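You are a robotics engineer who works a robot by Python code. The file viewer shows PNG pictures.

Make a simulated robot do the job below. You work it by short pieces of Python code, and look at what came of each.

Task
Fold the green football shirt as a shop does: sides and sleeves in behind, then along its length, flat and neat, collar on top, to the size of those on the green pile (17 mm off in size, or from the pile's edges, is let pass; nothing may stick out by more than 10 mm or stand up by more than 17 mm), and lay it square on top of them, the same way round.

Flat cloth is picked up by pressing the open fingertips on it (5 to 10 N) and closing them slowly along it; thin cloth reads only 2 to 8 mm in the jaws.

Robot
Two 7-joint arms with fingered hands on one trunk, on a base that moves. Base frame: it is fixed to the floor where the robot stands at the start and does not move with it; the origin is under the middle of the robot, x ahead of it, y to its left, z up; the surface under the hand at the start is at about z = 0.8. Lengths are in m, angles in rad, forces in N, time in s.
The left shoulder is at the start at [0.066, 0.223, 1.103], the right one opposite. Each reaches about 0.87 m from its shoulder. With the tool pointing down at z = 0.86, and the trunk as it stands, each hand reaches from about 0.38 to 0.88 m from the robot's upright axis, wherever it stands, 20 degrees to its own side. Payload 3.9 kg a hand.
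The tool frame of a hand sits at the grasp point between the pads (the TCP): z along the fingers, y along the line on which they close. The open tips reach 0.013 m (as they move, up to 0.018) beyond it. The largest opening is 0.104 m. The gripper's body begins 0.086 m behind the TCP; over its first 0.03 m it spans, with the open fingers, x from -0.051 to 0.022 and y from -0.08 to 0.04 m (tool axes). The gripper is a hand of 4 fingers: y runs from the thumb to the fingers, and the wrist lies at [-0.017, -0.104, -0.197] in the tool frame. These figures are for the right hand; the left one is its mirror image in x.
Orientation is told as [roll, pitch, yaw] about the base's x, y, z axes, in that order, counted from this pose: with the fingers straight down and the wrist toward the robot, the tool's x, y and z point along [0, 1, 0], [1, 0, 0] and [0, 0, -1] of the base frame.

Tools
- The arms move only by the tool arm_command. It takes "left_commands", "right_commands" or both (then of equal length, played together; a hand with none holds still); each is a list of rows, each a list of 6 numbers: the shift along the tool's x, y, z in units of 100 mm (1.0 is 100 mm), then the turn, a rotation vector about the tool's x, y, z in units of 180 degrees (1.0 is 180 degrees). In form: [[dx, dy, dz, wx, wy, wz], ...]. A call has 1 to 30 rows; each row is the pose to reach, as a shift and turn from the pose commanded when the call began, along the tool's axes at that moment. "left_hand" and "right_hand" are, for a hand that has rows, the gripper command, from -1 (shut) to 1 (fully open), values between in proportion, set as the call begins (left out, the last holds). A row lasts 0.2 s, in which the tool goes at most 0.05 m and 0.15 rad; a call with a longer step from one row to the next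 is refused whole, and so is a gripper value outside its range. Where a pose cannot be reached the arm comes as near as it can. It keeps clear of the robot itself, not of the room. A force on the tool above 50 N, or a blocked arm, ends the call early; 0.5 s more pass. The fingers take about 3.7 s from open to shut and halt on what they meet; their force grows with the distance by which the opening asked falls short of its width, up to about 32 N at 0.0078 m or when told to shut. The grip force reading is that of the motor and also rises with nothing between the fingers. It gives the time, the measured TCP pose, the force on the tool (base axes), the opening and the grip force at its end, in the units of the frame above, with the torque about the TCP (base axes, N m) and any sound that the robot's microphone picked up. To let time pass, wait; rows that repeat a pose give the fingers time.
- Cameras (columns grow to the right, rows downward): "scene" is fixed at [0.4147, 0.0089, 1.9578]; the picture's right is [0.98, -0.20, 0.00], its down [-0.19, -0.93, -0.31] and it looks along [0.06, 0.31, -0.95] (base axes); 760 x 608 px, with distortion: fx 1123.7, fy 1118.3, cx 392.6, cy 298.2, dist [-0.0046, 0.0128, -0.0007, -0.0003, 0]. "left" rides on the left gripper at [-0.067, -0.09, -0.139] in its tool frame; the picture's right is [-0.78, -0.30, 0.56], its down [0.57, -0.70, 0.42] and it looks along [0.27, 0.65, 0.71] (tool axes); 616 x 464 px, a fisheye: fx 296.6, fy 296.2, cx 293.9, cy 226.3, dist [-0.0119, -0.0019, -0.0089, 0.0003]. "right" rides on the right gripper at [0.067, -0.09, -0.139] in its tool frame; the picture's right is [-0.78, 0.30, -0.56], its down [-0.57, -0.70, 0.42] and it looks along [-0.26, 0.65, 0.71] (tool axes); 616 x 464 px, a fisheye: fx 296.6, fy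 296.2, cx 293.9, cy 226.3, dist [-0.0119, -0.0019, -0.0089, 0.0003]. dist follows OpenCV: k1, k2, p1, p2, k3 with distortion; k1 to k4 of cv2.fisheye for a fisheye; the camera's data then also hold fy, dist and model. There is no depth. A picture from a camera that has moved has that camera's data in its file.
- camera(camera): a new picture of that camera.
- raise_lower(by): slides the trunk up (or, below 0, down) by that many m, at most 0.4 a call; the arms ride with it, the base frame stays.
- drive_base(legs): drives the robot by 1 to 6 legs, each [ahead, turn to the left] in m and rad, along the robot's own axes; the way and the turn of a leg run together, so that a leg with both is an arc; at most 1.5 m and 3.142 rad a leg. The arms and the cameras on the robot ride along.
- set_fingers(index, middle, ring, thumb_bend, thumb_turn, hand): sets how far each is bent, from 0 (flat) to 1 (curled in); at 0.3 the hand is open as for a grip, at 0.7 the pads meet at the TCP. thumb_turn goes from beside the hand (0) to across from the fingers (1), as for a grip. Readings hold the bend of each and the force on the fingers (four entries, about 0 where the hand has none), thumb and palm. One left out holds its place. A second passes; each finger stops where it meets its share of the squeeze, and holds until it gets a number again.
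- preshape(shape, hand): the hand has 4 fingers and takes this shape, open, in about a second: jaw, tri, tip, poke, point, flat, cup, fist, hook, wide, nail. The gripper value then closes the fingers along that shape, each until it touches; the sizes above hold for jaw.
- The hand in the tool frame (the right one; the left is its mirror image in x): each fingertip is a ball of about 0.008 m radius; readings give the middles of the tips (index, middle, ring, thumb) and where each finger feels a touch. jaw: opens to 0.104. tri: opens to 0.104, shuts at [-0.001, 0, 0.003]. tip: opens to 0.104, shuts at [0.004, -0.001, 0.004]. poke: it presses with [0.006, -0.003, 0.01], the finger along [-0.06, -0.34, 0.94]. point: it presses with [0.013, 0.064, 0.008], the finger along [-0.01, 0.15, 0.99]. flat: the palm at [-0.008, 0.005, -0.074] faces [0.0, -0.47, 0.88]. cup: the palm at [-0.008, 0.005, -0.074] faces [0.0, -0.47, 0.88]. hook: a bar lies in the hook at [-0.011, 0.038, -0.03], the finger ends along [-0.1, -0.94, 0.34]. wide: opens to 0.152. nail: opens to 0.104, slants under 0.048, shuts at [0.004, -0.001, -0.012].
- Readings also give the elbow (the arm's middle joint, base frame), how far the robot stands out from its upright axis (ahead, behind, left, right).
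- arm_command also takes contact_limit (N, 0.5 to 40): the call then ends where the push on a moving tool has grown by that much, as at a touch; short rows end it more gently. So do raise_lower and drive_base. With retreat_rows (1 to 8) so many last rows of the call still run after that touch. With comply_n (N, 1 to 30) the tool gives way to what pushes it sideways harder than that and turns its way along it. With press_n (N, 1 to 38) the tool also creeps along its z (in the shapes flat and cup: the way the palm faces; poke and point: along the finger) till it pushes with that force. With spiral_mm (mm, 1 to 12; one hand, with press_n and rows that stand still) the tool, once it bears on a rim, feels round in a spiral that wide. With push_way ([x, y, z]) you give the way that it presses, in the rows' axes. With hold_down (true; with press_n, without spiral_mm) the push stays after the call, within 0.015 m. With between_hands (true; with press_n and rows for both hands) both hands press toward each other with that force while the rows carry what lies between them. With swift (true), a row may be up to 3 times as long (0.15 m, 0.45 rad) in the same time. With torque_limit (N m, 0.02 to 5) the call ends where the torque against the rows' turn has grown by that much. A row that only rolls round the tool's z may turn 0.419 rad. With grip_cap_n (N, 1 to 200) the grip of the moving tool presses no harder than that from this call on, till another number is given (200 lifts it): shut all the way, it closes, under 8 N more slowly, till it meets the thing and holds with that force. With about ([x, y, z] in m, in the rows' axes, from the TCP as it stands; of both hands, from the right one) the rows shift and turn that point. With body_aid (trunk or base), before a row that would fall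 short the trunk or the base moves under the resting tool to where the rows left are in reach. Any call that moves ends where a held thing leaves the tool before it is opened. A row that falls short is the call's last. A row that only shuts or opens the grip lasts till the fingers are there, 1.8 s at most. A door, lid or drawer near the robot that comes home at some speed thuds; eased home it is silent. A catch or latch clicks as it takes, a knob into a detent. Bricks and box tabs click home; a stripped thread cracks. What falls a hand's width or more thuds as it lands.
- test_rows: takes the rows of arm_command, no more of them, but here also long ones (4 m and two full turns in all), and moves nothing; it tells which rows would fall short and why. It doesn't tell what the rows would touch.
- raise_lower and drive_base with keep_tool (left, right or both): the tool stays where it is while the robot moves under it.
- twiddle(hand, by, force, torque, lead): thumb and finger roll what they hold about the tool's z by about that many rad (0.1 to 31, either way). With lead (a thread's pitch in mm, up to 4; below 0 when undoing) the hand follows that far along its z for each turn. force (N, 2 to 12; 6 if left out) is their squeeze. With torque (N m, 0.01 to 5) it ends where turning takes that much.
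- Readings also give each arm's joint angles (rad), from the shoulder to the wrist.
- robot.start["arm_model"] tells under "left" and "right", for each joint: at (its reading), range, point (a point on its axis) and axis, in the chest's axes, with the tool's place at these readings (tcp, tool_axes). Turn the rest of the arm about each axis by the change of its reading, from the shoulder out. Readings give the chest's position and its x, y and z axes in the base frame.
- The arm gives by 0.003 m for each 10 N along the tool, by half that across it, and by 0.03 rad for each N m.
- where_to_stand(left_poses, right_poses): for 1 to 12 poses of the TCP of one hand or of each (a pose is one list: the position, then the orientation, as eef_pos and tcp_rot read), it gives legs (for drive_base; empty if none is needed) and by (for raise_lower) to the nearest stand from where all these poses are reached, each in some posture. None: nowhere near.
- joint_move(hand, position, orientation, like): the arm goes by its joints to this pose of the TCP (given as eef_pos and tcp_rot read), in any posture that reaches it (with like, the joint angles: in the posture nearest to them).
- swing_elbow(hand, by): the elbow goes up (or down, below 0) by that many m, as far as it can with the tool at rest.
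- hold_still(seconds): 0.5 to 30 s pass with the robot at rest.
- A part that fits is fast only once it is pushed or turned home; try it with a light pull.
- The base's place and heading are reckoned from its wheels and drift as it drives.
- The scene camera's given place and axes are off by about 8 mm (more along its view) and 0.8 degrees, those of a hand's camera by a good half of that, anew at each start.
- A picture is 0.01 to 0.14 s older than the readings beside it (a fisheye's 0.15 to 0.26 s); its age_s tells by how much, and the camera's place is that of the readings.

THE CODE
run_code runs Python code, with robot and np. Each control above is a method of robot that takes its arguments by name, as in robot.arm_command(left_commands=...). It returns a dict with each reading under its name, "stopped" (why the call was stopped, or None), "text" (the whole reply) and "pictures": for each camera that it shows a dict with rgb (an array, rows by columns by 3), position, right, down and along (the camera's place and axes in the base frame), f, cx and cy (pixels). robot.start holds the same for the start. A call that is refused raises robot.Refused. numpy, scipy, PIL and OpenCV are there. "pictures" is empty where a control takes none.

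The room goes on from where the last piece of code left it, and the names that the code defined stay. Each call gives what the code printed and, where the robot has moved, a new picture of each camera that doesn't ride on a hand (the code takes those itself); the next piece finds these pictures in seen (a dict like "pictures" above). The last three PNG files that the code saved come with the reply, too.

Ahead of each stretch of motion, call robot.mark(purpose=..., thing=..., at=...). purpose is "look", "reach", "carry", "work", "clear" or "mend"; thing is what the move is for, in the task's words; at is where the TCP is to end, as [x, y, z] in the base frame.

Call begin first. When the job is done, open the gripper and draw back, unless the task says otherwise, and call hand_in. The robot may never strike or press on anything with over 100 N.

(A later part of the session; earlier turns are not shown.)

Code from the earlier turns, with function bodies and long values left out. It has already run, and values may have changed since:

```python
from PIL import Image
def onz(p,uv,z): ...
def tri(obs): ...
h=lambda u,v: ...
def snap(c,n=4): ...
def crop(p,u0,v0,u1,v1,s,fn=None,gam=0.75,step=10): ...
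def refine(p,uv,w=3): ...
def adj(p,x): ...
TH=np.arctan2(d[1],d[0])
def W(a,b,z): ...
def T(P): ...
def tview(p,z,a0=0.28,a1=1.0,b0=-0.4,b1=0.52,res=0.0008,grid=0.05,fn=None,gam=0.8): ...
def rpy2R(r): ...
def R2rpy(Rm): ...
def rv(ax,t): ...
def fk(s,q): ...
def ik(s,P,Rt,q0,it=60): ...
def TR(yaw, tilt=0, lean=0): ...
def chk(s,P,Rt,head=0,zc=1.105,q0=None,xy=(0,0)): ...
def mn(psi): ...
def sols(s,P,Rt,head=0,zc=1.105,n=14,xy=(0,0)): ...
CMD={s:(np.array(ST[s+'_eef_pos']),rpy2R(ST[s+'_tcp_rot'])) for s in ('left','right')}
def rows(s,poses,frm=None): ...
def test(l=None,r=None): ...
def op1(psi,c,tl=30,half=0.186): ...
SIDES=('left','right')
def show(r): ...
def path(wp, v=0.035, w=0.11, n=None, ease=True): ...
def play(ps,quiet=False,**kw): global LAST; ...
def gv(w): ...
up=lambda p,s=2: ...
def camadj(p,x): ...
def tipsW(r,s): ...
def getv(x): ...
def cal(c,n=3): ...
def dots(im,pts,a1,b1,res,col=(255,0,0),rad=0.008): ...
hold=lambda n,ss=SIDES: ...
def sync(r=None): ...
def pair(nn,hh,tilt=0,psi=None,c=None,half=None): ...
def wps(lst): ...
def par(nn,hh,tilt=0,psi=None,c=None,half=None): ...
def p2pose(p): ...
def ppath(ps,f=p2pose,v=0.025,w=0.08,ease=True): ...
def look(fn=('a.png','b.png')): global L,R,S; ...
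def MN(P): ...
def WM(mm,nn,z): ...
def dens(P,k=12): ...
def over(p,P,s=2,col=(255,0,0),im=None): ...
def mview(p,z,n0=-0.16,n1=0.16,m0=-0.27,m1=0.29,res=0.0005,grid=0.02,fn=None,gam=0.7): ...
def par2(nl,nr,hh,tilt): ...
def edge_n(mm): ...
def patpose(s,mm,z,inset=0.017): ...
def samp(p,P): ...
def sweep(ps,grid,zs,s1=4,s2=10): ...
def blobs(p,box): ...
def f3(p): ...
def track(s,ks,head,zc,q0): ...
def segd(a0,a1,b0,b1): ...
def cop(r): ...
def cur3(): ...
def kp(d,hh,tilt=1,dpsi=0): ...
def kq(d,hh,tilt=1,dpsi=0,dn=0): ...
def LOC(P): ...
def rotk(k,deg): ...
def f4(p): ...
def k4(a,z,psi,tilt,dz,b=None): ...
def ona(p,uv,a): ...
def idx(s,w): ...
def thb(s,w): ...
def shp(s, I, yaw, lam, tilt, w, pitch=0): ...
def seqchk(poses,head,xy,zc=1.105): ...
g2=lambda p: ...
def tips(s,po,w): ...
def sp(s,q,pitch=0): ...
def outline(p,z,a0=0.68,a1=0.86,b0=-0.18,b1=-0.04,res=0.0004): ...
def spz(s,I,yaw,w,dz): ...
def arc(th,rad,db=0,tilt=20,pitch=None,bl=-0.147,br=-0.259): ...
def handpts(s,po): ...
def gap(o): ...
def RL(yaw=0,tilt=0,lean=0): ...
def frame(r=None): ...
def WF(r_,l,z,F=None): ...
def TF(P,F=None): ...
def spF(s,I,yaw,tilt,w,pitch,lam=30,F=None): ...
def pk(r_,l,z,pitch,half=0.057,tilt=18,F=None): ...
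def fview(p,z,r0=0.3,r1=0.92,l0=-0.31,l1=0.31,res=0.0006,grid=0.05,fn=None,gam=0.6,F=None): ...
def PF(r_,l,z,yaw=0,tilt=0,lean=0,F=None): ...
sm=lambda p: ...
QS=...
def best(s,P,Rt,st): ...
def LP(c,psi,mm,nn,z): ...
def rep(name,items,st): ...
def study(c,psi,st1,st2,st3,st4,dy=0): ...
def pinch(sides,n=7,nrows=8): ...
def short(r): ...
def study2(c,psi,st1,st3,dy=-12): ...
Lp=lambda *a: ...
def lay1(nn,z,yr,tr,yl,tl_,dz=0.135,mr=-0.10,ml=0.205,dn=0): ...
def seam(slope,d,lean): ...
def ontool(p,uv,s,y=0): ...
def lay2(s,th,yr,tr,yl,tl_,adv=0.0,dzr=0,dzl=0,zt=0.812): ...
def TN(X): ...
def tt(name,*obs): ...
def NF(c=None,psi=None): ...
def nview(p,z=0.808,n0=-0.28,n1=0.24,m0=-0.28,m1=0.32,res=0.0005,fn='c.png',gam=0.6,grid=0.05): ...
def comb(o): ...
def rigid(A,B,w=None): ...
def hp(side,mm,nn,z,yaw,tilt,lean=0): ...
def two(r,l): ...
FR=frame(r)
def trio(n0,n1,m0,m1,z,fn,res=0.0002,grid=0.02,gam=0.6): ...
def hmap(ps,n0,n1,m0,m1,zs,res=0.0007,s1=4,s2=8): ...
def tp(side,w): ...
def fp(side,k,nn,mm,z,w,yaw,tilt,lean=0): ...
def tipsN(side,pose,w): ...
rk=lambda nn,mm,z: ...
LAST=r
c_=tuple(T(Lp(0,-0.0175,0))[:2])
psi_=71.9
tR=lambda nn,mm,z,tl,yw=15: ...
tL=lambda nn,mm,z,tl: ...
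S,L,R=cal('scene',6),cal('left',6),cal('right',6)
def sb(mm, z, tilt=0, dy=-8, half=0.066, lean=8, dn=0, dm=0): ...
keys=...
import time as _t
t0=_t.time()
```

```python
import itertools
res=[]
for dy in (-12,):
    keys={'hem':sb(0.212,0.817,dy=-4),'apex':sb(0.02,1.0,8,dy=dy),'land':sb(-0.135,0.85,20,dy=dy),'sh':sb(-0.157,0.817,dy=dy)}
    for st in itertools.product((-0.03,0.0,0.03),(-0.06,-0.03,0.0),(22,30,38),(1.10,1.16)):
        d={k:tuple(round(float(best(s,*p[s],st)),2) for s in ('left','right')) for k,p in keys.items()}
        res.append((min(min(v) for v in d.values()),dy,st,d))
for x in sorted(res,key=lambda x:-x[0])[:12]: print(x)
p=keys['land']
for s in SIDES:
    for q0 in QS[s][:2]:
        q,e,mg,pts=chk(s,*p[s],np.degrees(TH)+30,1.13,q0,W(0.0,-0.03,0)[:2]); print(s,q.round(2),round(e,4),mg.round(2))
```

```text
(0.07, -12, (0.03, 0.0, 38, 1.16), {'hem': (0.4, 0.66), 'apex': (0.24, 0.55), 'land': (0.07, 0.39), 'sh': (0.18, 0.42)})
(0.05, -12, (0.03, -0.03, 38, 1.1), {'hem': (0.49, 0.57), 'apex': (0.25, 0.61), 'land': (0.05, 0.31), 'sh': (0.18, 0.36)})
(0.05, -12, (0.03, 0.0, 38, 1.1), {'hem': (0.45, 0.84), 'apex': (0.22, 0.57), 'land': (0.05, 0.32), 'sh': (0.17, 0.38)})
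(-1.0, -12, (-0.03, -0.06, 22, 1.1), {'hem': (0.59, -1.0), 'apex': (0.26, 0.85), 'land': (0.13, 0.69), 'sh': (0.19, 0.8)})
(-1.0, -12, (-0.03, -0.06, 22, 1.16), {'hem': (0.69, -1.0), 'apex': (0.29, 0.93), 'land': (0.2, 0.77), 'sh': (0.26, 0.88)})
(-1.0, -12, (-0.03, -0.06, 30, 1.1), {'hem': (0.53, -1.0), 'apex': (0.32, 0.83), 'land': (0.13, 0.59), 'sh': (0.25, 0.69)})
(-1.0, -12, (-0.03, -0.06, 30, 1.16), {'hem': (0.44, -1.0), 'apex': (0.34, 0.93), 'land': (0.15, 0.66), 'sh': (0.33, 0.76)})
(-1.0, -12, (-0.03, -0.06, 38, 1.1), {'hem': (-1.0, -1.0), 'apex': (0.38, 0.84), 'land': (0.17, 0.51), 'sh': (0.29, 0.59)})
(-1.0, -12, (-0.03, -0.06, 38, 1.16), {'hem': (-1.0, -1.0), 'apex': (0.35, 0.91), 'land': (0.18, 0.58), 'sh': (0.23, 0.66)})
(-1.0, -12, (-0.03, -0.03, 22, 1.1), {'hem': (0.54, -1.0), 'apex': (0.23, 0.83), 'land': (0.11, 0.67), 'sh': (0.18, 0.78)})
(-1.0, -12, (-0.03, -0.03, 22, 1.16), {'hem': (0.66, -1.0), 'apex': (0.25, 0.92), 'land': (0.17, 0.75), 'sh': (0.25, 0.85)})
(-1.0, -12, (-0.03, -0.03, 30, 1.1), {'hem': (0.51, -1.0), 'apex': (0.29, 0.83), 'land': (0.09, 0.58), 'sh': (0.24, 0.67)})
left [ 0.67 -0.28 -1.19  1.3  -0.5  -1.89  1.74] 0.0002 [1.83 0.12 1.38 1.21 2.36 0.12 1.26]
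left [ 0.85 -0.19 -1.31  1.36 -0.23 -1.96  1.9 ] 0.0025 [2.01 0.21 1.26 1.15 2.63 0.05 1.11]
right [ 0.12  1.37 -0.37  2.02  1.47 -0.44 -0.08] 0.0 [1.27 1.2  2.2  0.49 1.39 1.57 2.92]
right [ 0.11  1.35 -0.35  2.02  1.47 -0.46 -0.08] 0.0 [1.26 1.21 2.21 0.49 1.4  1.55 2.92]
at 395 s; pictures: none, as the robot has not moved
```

```python
def sb(mm,z,tilt=0,dl=-3,dr=-3,half=0.067,lean=8,dn=0,dm=0):
    return {'left':(Lp(mm-dm,dn-half,z),TR(psi_+dl,tilt,lean)),'right':(Lp(mm+dm,dn+half,z),TR(psi_+dr,tilt,-lean))}
res=[]
keys={'hem':sb(0.212,0.817,0,-4,-4),'apex':sb(0.02,1.0,8,-14,-2),'land':sb(-0.135,0.85,18,-20,0,lean=5),'sh':sb(-0.157,0.817,0,-16,0,lean=5)}
for st in itertools.product((0.0,0.015,0.03,0.045),(-0.04,-0.02,0.0,0.02),(30,35,40),(1.12,1.16)):
    d={k:tuple(round(float(best(s,*p[s],st)),2) for s in ('left','right')) for k,p in keys.items()}
    res.append((min(min(v) for v in d.values()),st,d))
for x in sorted(res,key=lambda x:-x[0])[:14]: print(x)
```

```text
(0.15, (0.03, -0.02, 40, 1.16), {'hem': (0.37, 0.57), 'apex': (0.3, 0.65), 'land': (0.15, 0.47), 'sh': (0.21, 0.46)})
(0.15, (0.045, -0.02, 35, 1.16), {'hem': (0.53, 0.33), 'apex': (0.23, 0.65), 'land': (0.15, 0.43), 'sh': (0.2, 0.44)})
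(0.14, (0.015, -0.02, 40, 1.12), {'hem': (0.36, 0.48), 'apex': (0.31, 0.72), 'land': (0.14, 0.48), 'sh': (0.21, 0.48)})
(0.14, (0.015, 0.0, 40, 1.12), {'hem': (0.5, 0.72), 'apex': (0.29, 0.7), 'land': (0.14, 0.49), 'sh': (0.15, 0.51)})
(0.14, (0.03, 0.0, 40, 1.16), {'hem': (0.35, 0.76), 'apex': (0.28, 0.62), 'land': (0.14, 0.48), 'sh': (0.15, 0.47)})
(0.14, (0.045, -0.04, 40, 1.16), {'hem': (0.44, 0.57), 'apex': (0.29, 0.61), 'land': (0.14, 0.4), 'sh': (0.25, 0.4)})
(0.13, (0.045, -0.04, 40, 1.12), {'hem': (0.48, 0.73), 'apex': (0.28, 0.62), 'land': (0.13, 0.36), 'sh': (0.2, 0.37)})
(0.12, (0.0, 0.0, 40, 1.12), {'hem': (0.41, 0.41), 'apex': (0.32, 0.76), 'land': (0.12, 0.55), 'sh': (0.12, 0.55)})
(0.12, (0.015, 0.0, 40, 1.16), {'hem': (0.43, 0.54), 'apex': (0.3, 0.69), 'land': (0.12, 0.54), 'sh': (0.12, 0.53)})
(0.11, (0.03, -0.04, 40, 1.12), {'hem': (0.43, 0.5), 'apex': (0.31, 0.68), 'land': (0.11, 0.41), 'sh': (0.24, 0.42)})
(0.11, (0.045, -0.02, 40, 1.16), {'hem': (0.42, 0.77), 'apex': (0.27, 0.59), 'land': (0.11, 0.41), 'sh': (0.24, 0.4)})
(0.11, (0.045, 0.0, 40, 1.16), {'hem': (0.4, 0.9), 'apex': (0.25, 0.56), 'land': (0.11, 0.42), 'sh': (0.17, 0.42)})
(0.11, (0.045, 0.02, 30, 1.16), {'hem': (0.49, 0.49), 'apex': (0.15, 0.66), 'land': (0.11, 0.48), 'sh': (0.15, 0.48)})
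(0.1, (0.03, -0.02, 40, 1.12), {'hem': (0.41, 0.73), 'apex': (0.28, 0.66), 'land': (0.1, 0.42), 'sh': (0.23, 0.43)})
at 395 s; pictures: none, as the robot has not moved
```

```python
st0=(-0.0315,-0.0295,7.9,1.159); stm=(0.002,-0.02,24,1.159); st1=(0.032,-0.001,40,1.159)
for y in (25,35,45):
    pl=(W(0.585,0.375,0.91),TR(y,5,6)); pr=(W(0.68,0.19,0.91),TR(y,5,-6))
    print(y,[(round(float(best('left',*pl,st)),2),round(float(best('right',*pr,st)),2)) for st in (st0,stm,st1)], test([pl],[pr])[:100].split('left fingertips')[0])
```

```text
25 [(0.74, 0.52), (0.79, 0.8), (0.76, 0.52)] every row is in reach

35 [(0.69, 0.55), (0.68, 0.89), (0.7, 0.53)] every row is in reach

45 [(0.56, 0.54), (0.56, 0.96), (0.6, 0.55)] every row is in reach
at 395 s; pictures: scene
```

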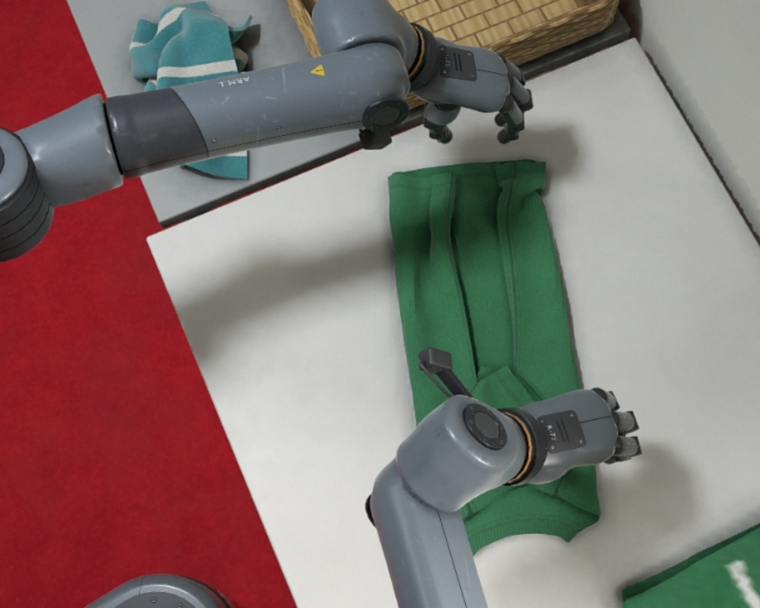

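```python
p={'left':(W(0.595,0.365,0.91),TR(35,5,6)),'right':(W(0.68,0.18,0.91),TR(35,5,-6))}
ps=path(wps([p]),v=0.03,w=0.11)
t=test(ps['left'],ps['right']);print(len(ps['left']),t[:100])
if t.startswith('every'):
    robot.mark(purpose='reach',thing='green football shirt',at=list(sb(0.212,0.817)['right'][0]))
    r=play(ps,left_hand=gv(0.04),right_hand=gv(0.04)); short(r)
    r=robot.drive_base(legs=[[0.07,np.radians(32)]],keep_tool='both'); LAST=r; FR=frame(r); sync(); show(r)
    print(FR,T(np.array([FR[0],FR[1],0])),np.degrees(FR[2]-TH),r['chest position'],r['left_joint angles'],r['right_joint angles'],r['left_elbow'],r['right_elbow'])
    look()
```

```text
11 every row is in reach
left fingertips at the last pose, as now bent (base frame): [[0.529, 0.5, 0.91
t 397.4 stopped None
left [0.5942 0.3652 0.9099] rot [-6.1 -5.2 47.5] F [0.0, -0.3, -0.1] w 0.0379 g 0.0 ff [0.0, 0.0, 0.0, 0.0, 0.0, 0.0]
right [0.6807 0.1798 0.9096] rot [ 6.3 -4.8 47.2] F [-0.1, 0.1, -0.1] w 0.0412 g 0.1 ff [0.0, 0.1, 0.0, 0.0, 0.1, 0.0]
[] None
t 403.1 stopped None
left [0.595  0.3655 0.9098] rot [-5.9 -5.  47.4] F [0.0, -0.3, -0.3] w 0.0379 g 0.1 ff [0.1, 0.1, 0.0, 0.0, 0.0, 0.0]
right [0.681  0.1802 0.9094] rot [ 6.  -4.8 47.4] F [0.1, 0.1, 0.1] w 0.0412 g 0.1 ff [0.1, 0.0, 0.0, 0.0, 0.0, 0.0]
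(0.0317, 0.0023, 0.92) [ 0.03144038 -0.00465647  0.        ] 40.13774572201389 [0.0318, 0.0069, 1.158] [1.248, 0.473, -1.295, 1.491, 0.637, -1.136, 1.375] [1.258, 1.531, -1.621, 2.051, 0.721, -0.681, 1.442] [0.0429, 0.4591, 1.0939] [0.54, -0.1191, 1.2081]
at 403 s; pictures: scene, a.png, b.png
```

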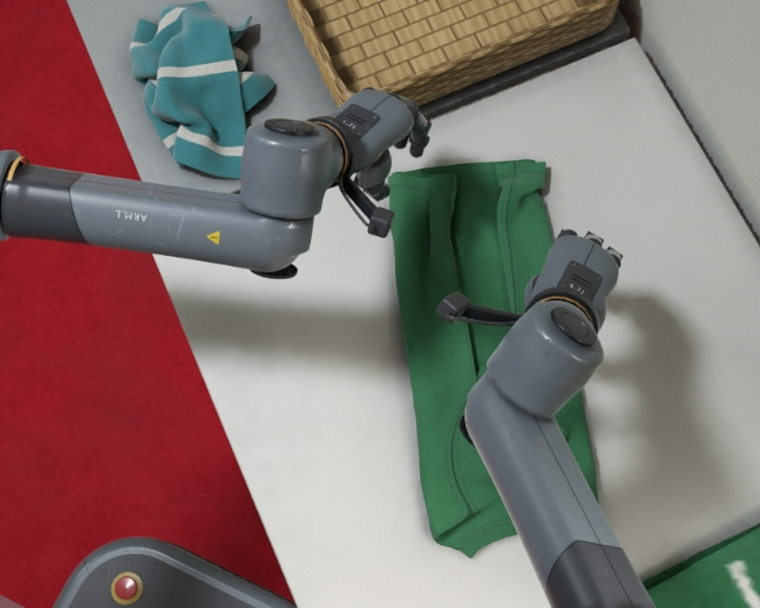

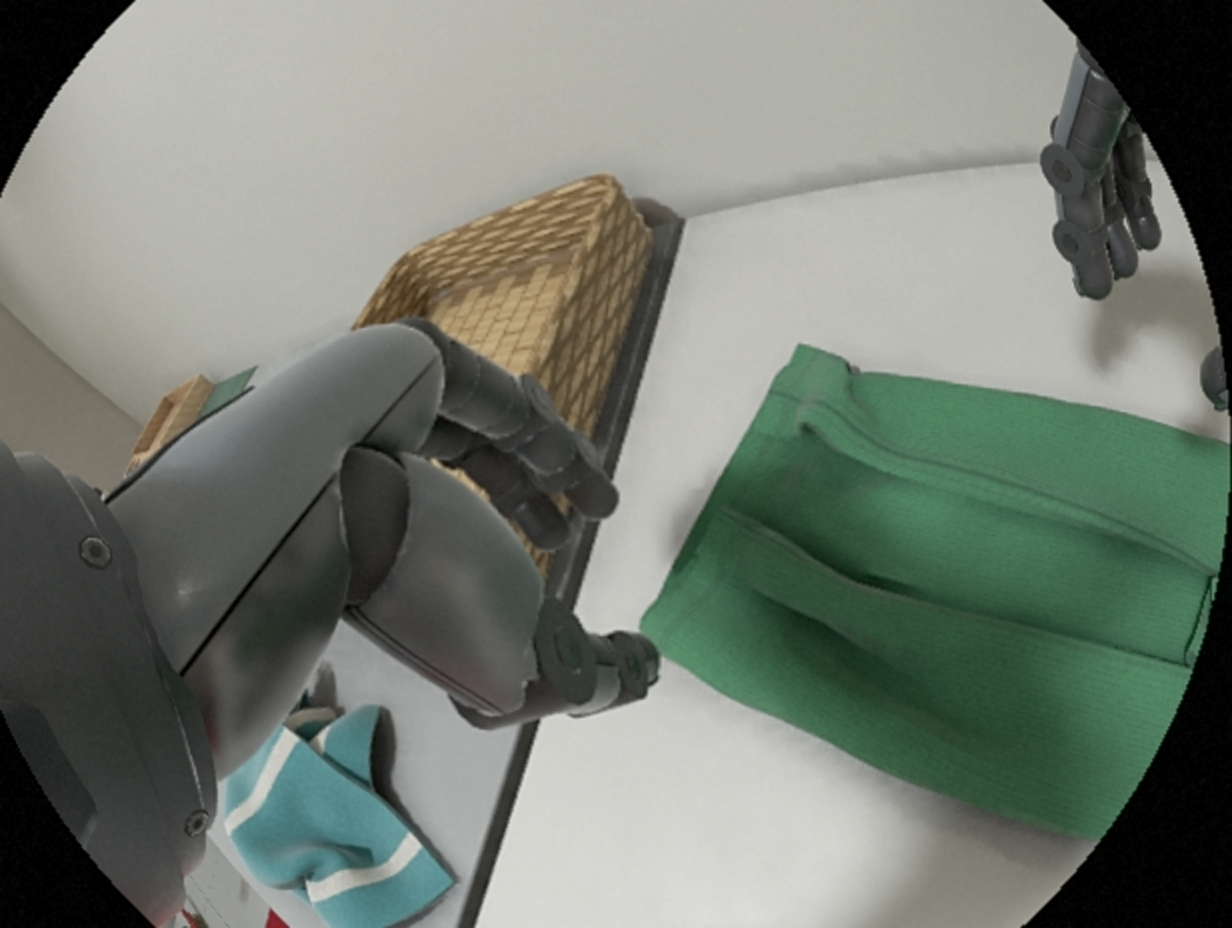

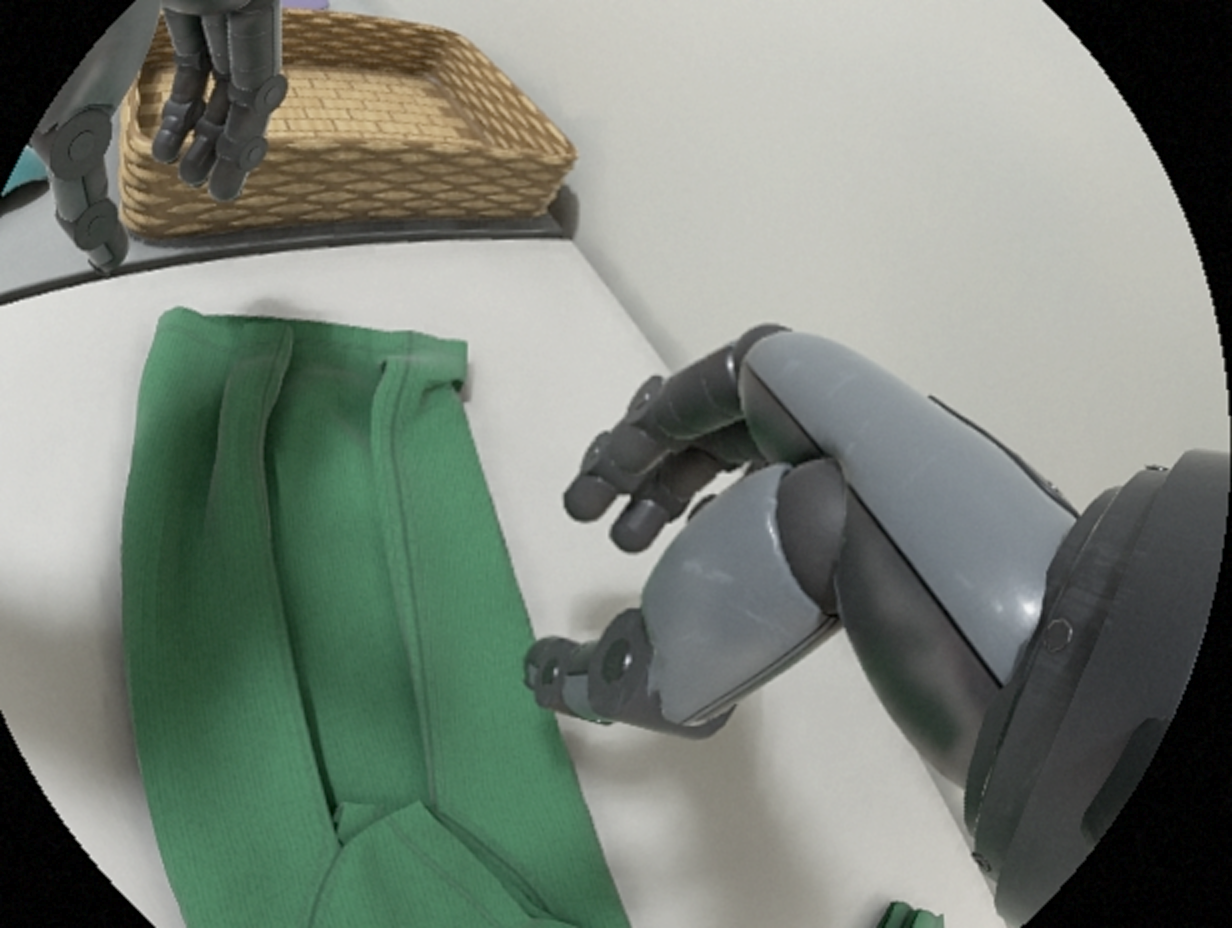

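```python
S,L,R=cal('scene',5),cal('left',5),cal('right',5)
ims=[np.asarray(fview(p,0.814,-0.13,0.13,-0.08,0.30,0.0006,0.02,None,0.6,F=NF())) for p in (S,L,R)]
Image.fromarray(np.vstack([np.hstack(ims[:2]),np.hstack([ims[2],ims[2]*0])])).save('c.png')
tt('far hem corner',(L,h(799,344)),(R,h(466,341)))
tt('far hem corner S',(S,(546,163)),(R,h(466,341)))
tt('dimple',(L,h(852,369)),(R,h(460,384)))
tt('kink',(L,h(803,425)),(R,h(386,364)))
tt('table corner',(L,h(684,219)),(R,h(573,238)))
print(T(onz(S,np.array([637,38.]),0.804)),T(onz(R,np.array(h(573,238)),0.804)),T(onz(L,np.array(h(684,219)),0.804)))
tt('armpit1',(L,h(1215,574)),(R,h(435,808)))
print(TN(onz(S,np.array([514,370.]),0.818)))
```

```text
far hem corner [0.088 0.219 0.82 ] [0.0012 0.0012]
far hem corner S [0.087 0.217 0.824] [0.0001 0.0001]
dimple [0.077 0.184 0.822] [0.0019 0.0019]
kink [0.038 0.197 0.82 ] [0.0005 0.0005]
table corner [0.229 0.383 0.801] [0.0028 0.0028]
[0.93927595 0.44540264 0.804     ] [0.94890591 0.45076778 0.804     ] [0.93838378 0.44731152 0.804     ]
armpit1 [ 0.02  -0.016  0.819] [0.0004 0.0004]
[ 0.02  -0.014  0.818]
at 403 s; pictures: c.png
```

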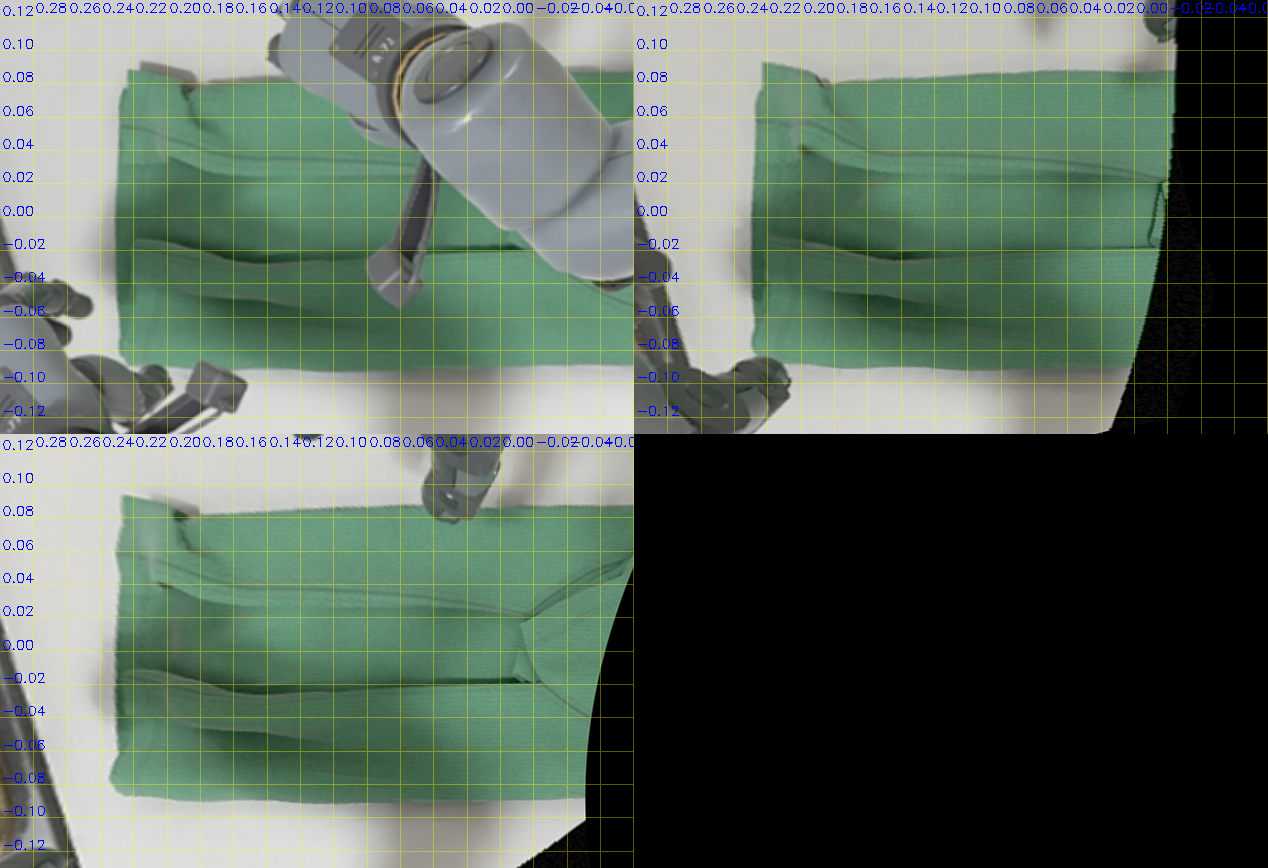

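```python
look()
```

```text
at 403 s; pictures: a.png, b.png
```

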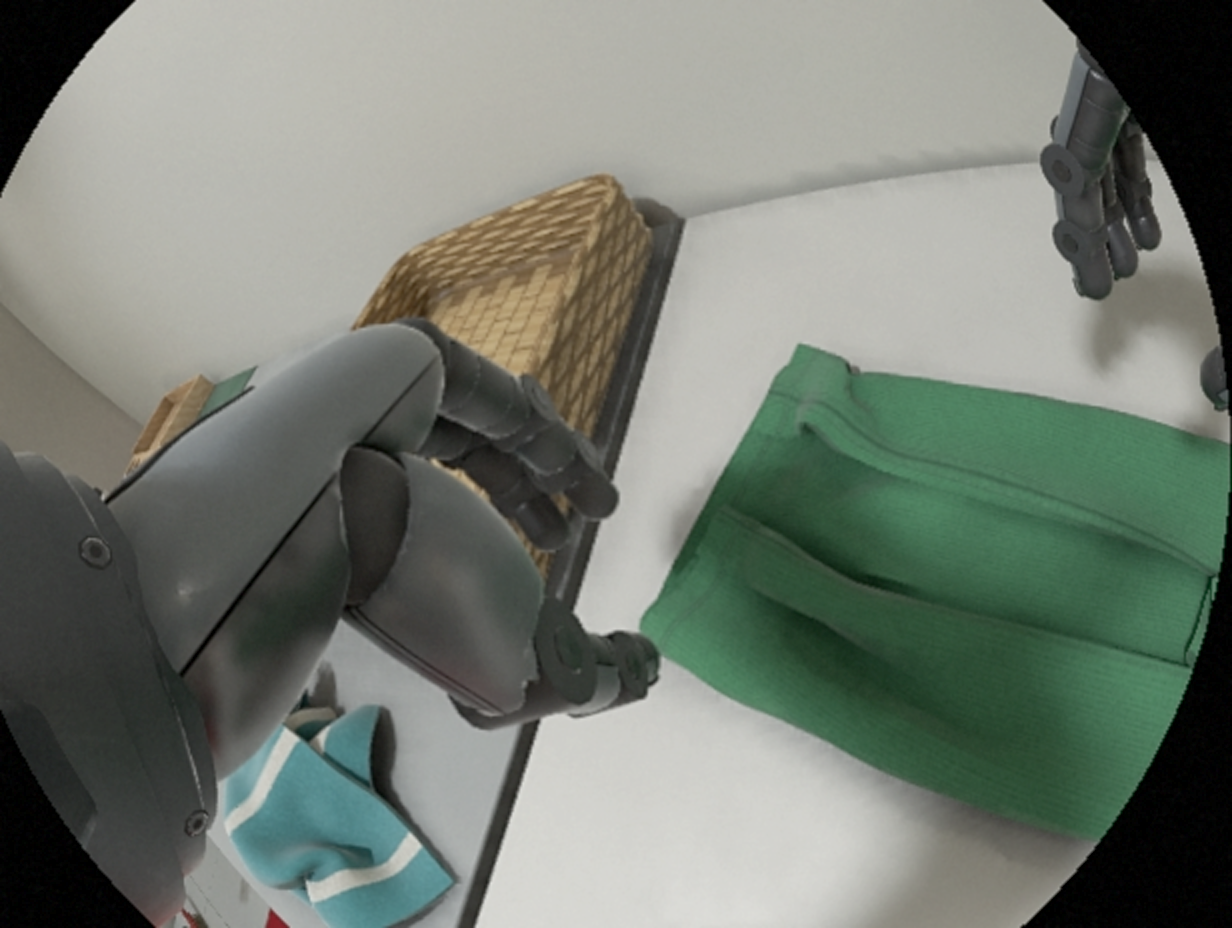

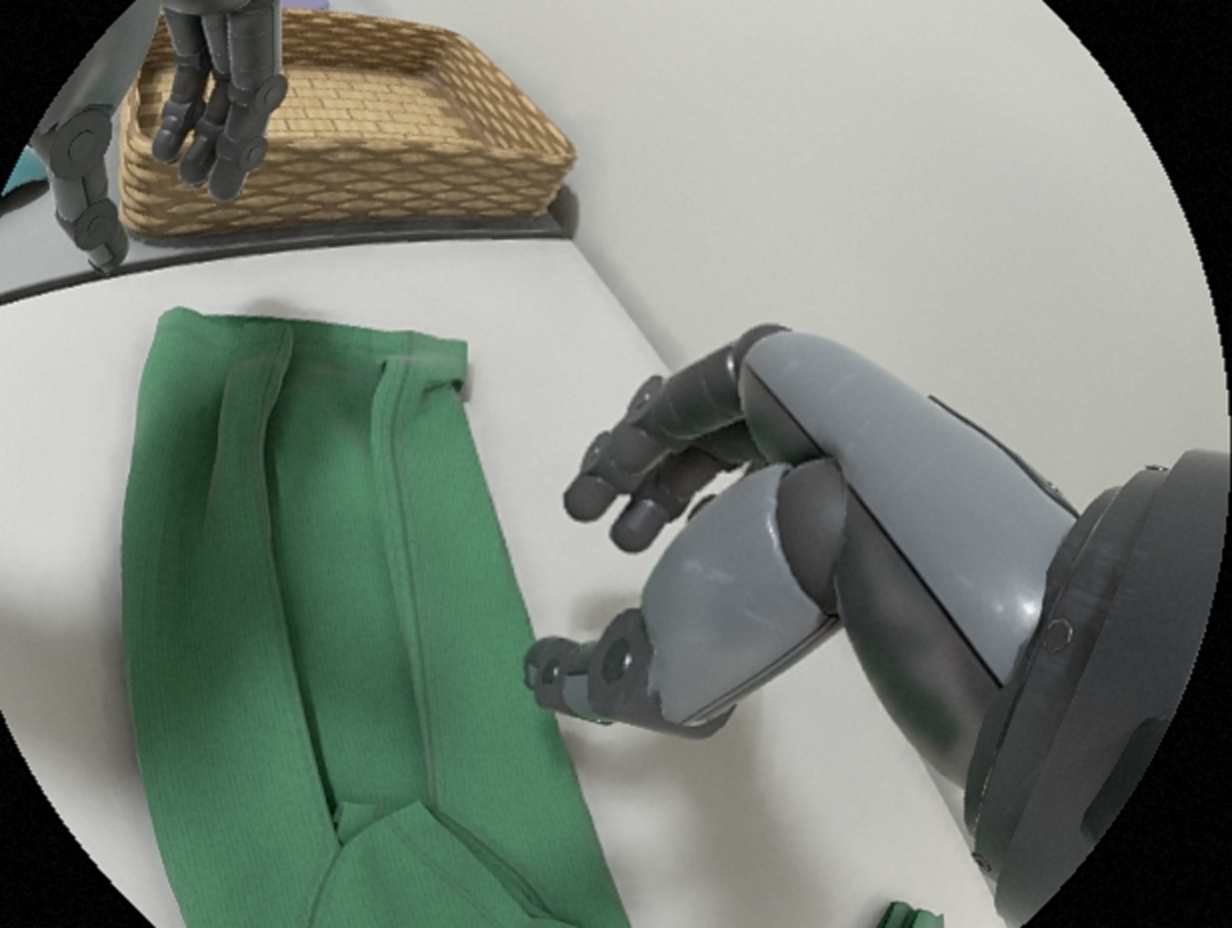

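```python
Image.fromarray((255*(S['rgb']/255.)**0.75).astype(np.uint8)).resize((1520,1216)).save('a.png')
nview(S,0.812,-0.2,0.2,-0.26,0.3,0.0005,'b.png')
nview(R,0.812,-0.2,0.2,-0.26,0.3,0.0005,'c.png')
```

```text
at 403 s; pictures: a.png, b.png, c.png
```

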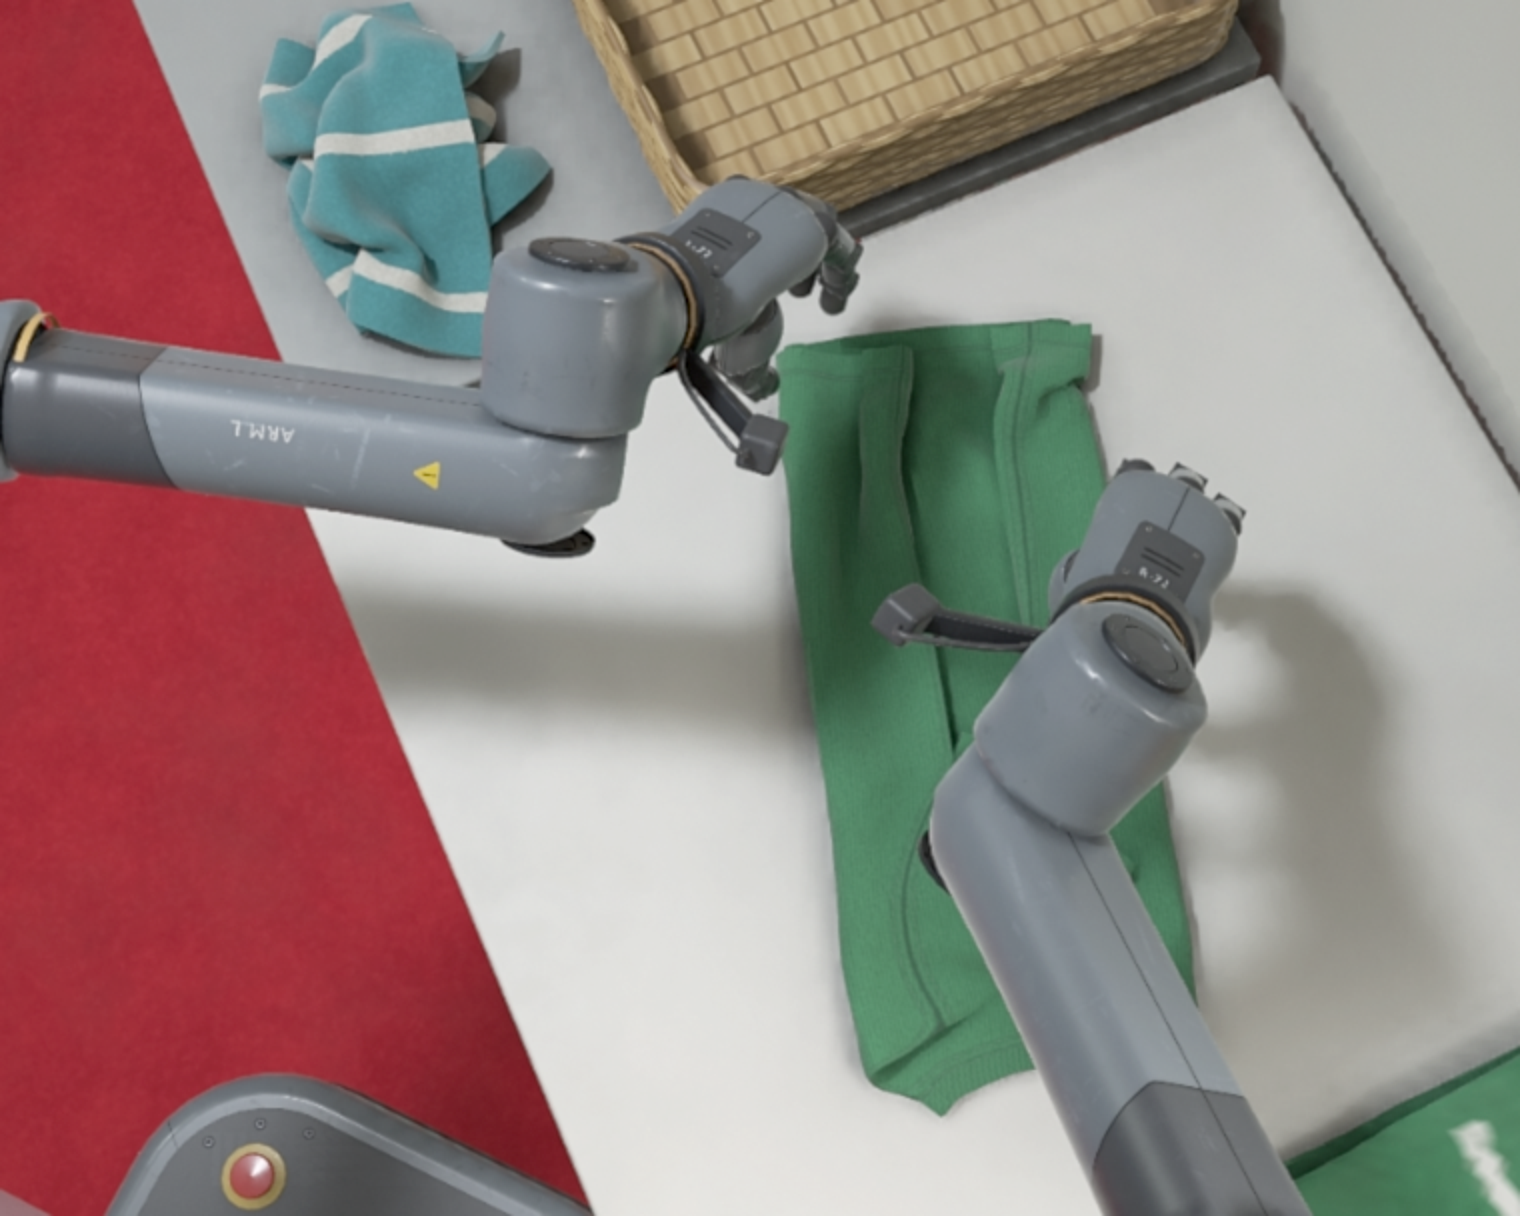

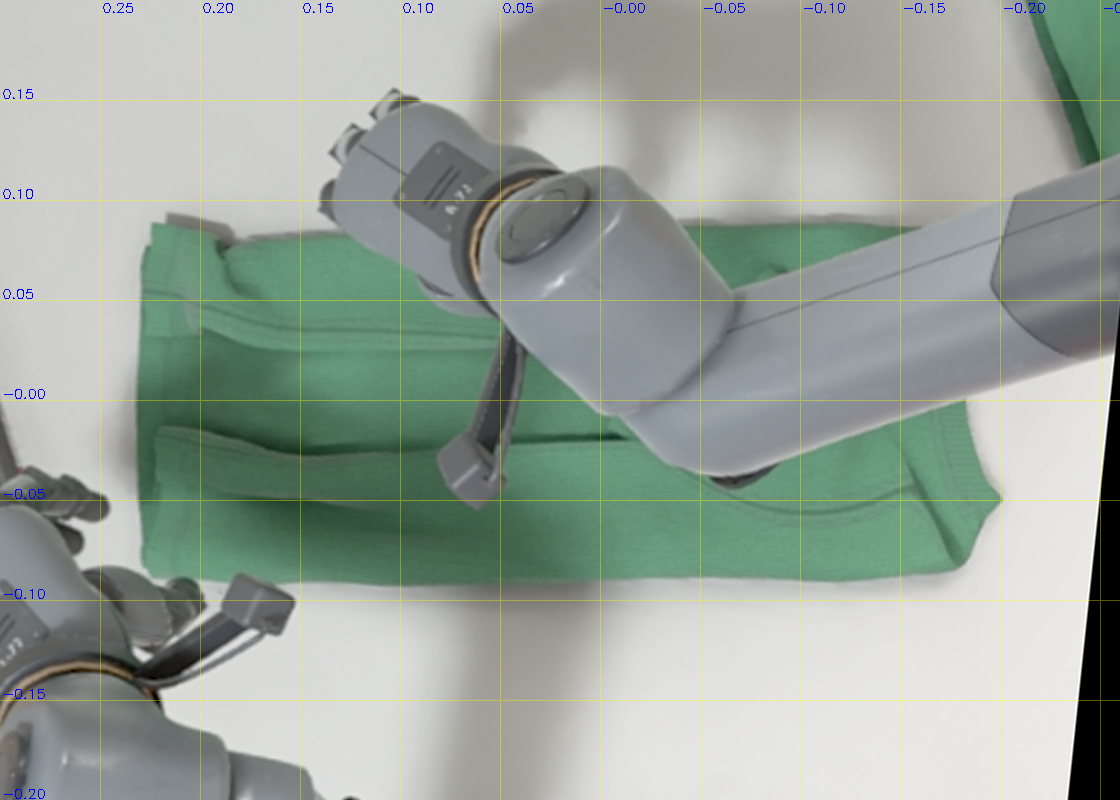

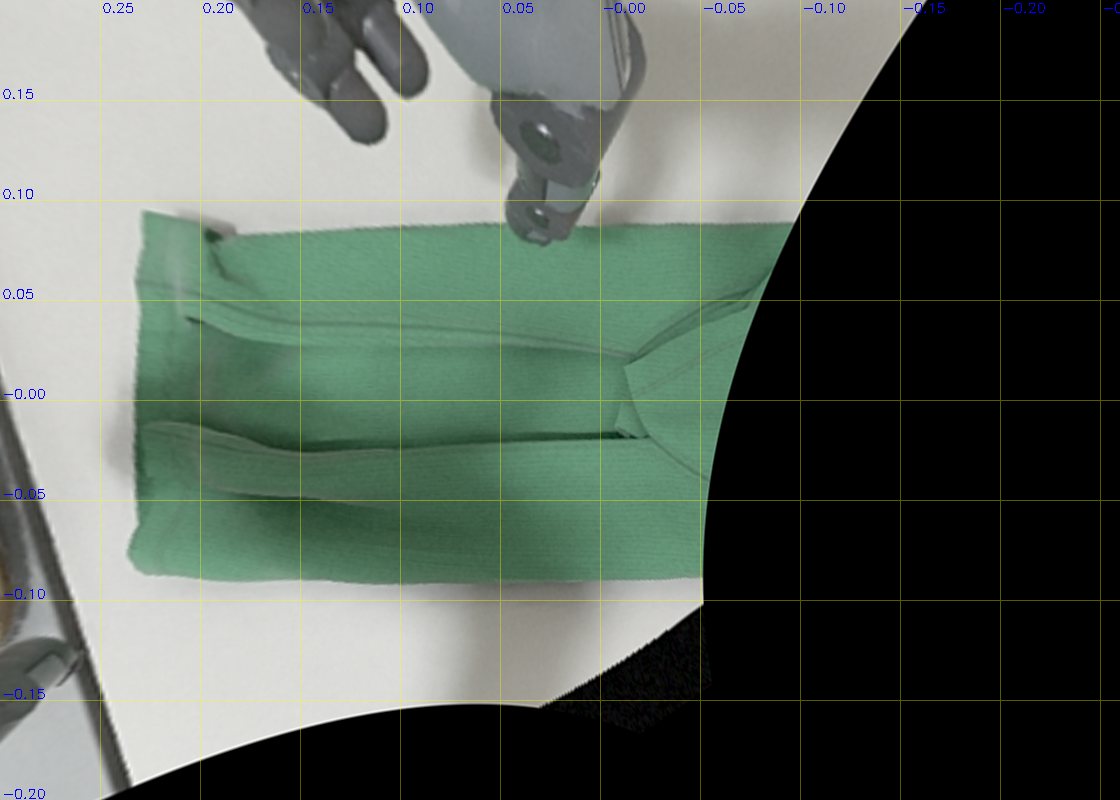

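```python
A=sb(0.207,0.875,0,-4,-4); B=sb(0.209,0.822,0,-4,-4)
ps=path({s:[A[s],B[s]] for s in SIDES},v=0.03,w=0.09)
print(len(ps['left'])); print(test(ps['left'],ps['right']))
cam={'left':np.array([-0.067,-0.09,-0.139]),'right':np.array([0.067,-0.09,-0.139])}
print([round(float(np.linalg.norm(l[0]+l[1]@cam['left']-r[0]-r[1]@cam['right'])),3) for l,r in zip(ps['left'],ps['right'])])
for s in SIDES: print(s,tipsN(s,B[s],0.038))
print([TN(p[0]) for p in ps['right']])
```

```text
Traceback (most recent call last):
  File "code185", line 2, in sb
    return {'left':(Lp(mm-dm,dn-half,z),TR(psi_+dl,tilt,lean)),'right':(Lp(mm+dm,dn+half,z),TR(psi_+dr,tilt,-lean))}
                    ~~^^^^^^^^^^^^^^^^^
  File "code109", line 2, in <lambda>
    Lp=lambda *a:LP(c_,psi_,*a)
                 ~~^^^^^^^^^^^^
  File "code99", line 11, in LP
    m,n=mn(psi); return W(*(np.array(c)+mm*m+nn*n),z)
                        ~^^^^^^^^^^^^^^^^^^^^^^^^^^^^
  File "code4", line 43, in W
    def W(a,b,z): return a*A+b*B+np.array([0,0,z])
                         ~^~
TypeError: unsupported operand type(s) for *: 'float' and 'dict'
at 403 s; pictures: none, as the robot has not moved
```

```python
print(B, TH)
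A=np.array([np.cos(TH),np.sin(TH),0]); 
print(A, A@B, T(CMD['left'][0]),T(CMD['right'][0]))
p1=sb(0.207,0.875,0,-4,-4); p2=sb(0.209,0.822,0,-4,-4)
ps=path({s:[p1[s],p2[s]] for s in SIDES},v=0.03,w=0.09)
print(len(ps['left'])); print(test(ps['left'],ps['right']))
CAMO={'left':np.array([-0.067,-0.09,-0.139]),'right':np.array([0.067,-0.09,-0.139])}
def camgap(ps): return [round(float(np.linalg.norm(l[0]+l[1]@CAMO['left']-r[0]-r[1]@CAMO['right'])),3) for l,r in zip(ps['left'],ps['right'])]
print(camgap(ps))
for s in SIDES: print(s,tipsN(s,p2[s],0.038))
print([TN(p[0]) for p in ps['right']])
```

```text
[-0.21770669  0.97601424  0.        ] 0.21946418282258903
[0.97601424 0.21770669 0.        ] 1.2386165244089628e-18 [0.5950491  0.36552113 0.9098    ] [0.68095804 0.18017245 0.9094    ]
11
every row is in reach
left fingertips at the last pose, as now bent (base frame): [[0.531, 0.528, 0.819], [0.511, 0.532, 0.817], [0.49, 0.536, 0.818], [0.512, 0.474, 0.819]]
right fingertips at the last pose, as now bent (base frame): [[0.646, 0.518, 0.819], [0.665, 0.515, 0.817], [0.686, 0.512, 0.818], [0.645, 0.461, 0.82]]
[0.096, 0.079, 0.059, 0.047, 0.042, 0.041, 0.041, 0.041, 0.041, 0.041, 0.041]
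left [[-0.056  0.235  0.819]
 [-0.075  0.237  0.816]
 [-0.097  0.238  0.817]
 [-0.069  0.181  0.819]]
right [[0.06  0.236 0.819]
 [0.079 0.235 0.816]
 [0.1   0.234 0.817]
 [0.065 0.181 0.819]]
[array([0.059, 0.052, 0.909]), array([0.06 , 0.079, 0.909]), array([0.062, 0.114, 0.907]), array([0.064, 0.144, 0.903]), array([0.065, 0.17 , 0.898]), array([0.066, 0.189, 0.892]), array([0.067, 0.201, 0.884]), array([0.067, 0.207, 0.875]), array([0.067, 0.208, 0.854]), array([0.067, 0.209, 0.831]), array([0.067, 0.209, 0.822])]
at 403 s; pictures: scene
```

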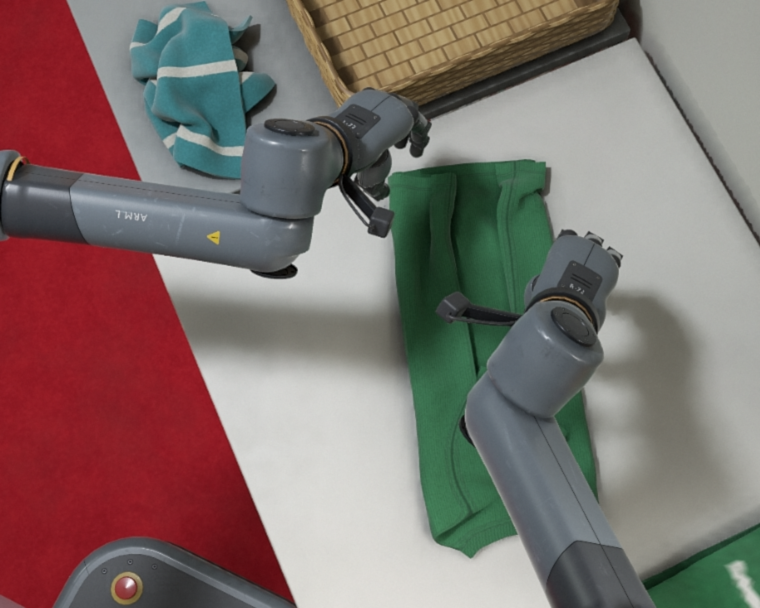

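```python
p1=sb(0.207,0.875,0,-4,-4,half=0.068,dn=-0.001); p2=sb(0.209,0.824,0,-4,-4,half=0.068,dn=-0.001)
ps=path({s:[p1[s],p2[s]] for s in SIDES},v=0.025,w=0.08)
robot.mark(purpose='reach',thing='green football shirt',at=[float(x) for x in p2['right'][0]])
r=play(ps,left_hand=gv(0.038),right_hand=gv(0.038)); short(r)
look(); nview(S,0.812,-0.2,0.2,-0.26,0.3,0.0005,'c.png')
```

```text
t 406.0 stopped None
left [0.6125 0.3787 0.8236] rot [-7.9 -0.1 80.2] F [0.1, -0.2, 0.2] w 0.037 g 0.1 ff [0.0, 0.0, 0.1, 0.0, 0.1, 0.0]
right [0.7414 0.3362 0.8241] rot [ 7.9 -0.1 80.5] F [-0.1, 0.2, 0.2] w 0.0386 g 0.0 ff [0.0, 0.0, 0.0, 0.0, 0.1, 0.1]
[] None
at 406 s; pictures: scene, a.png, b.png, c.png
```

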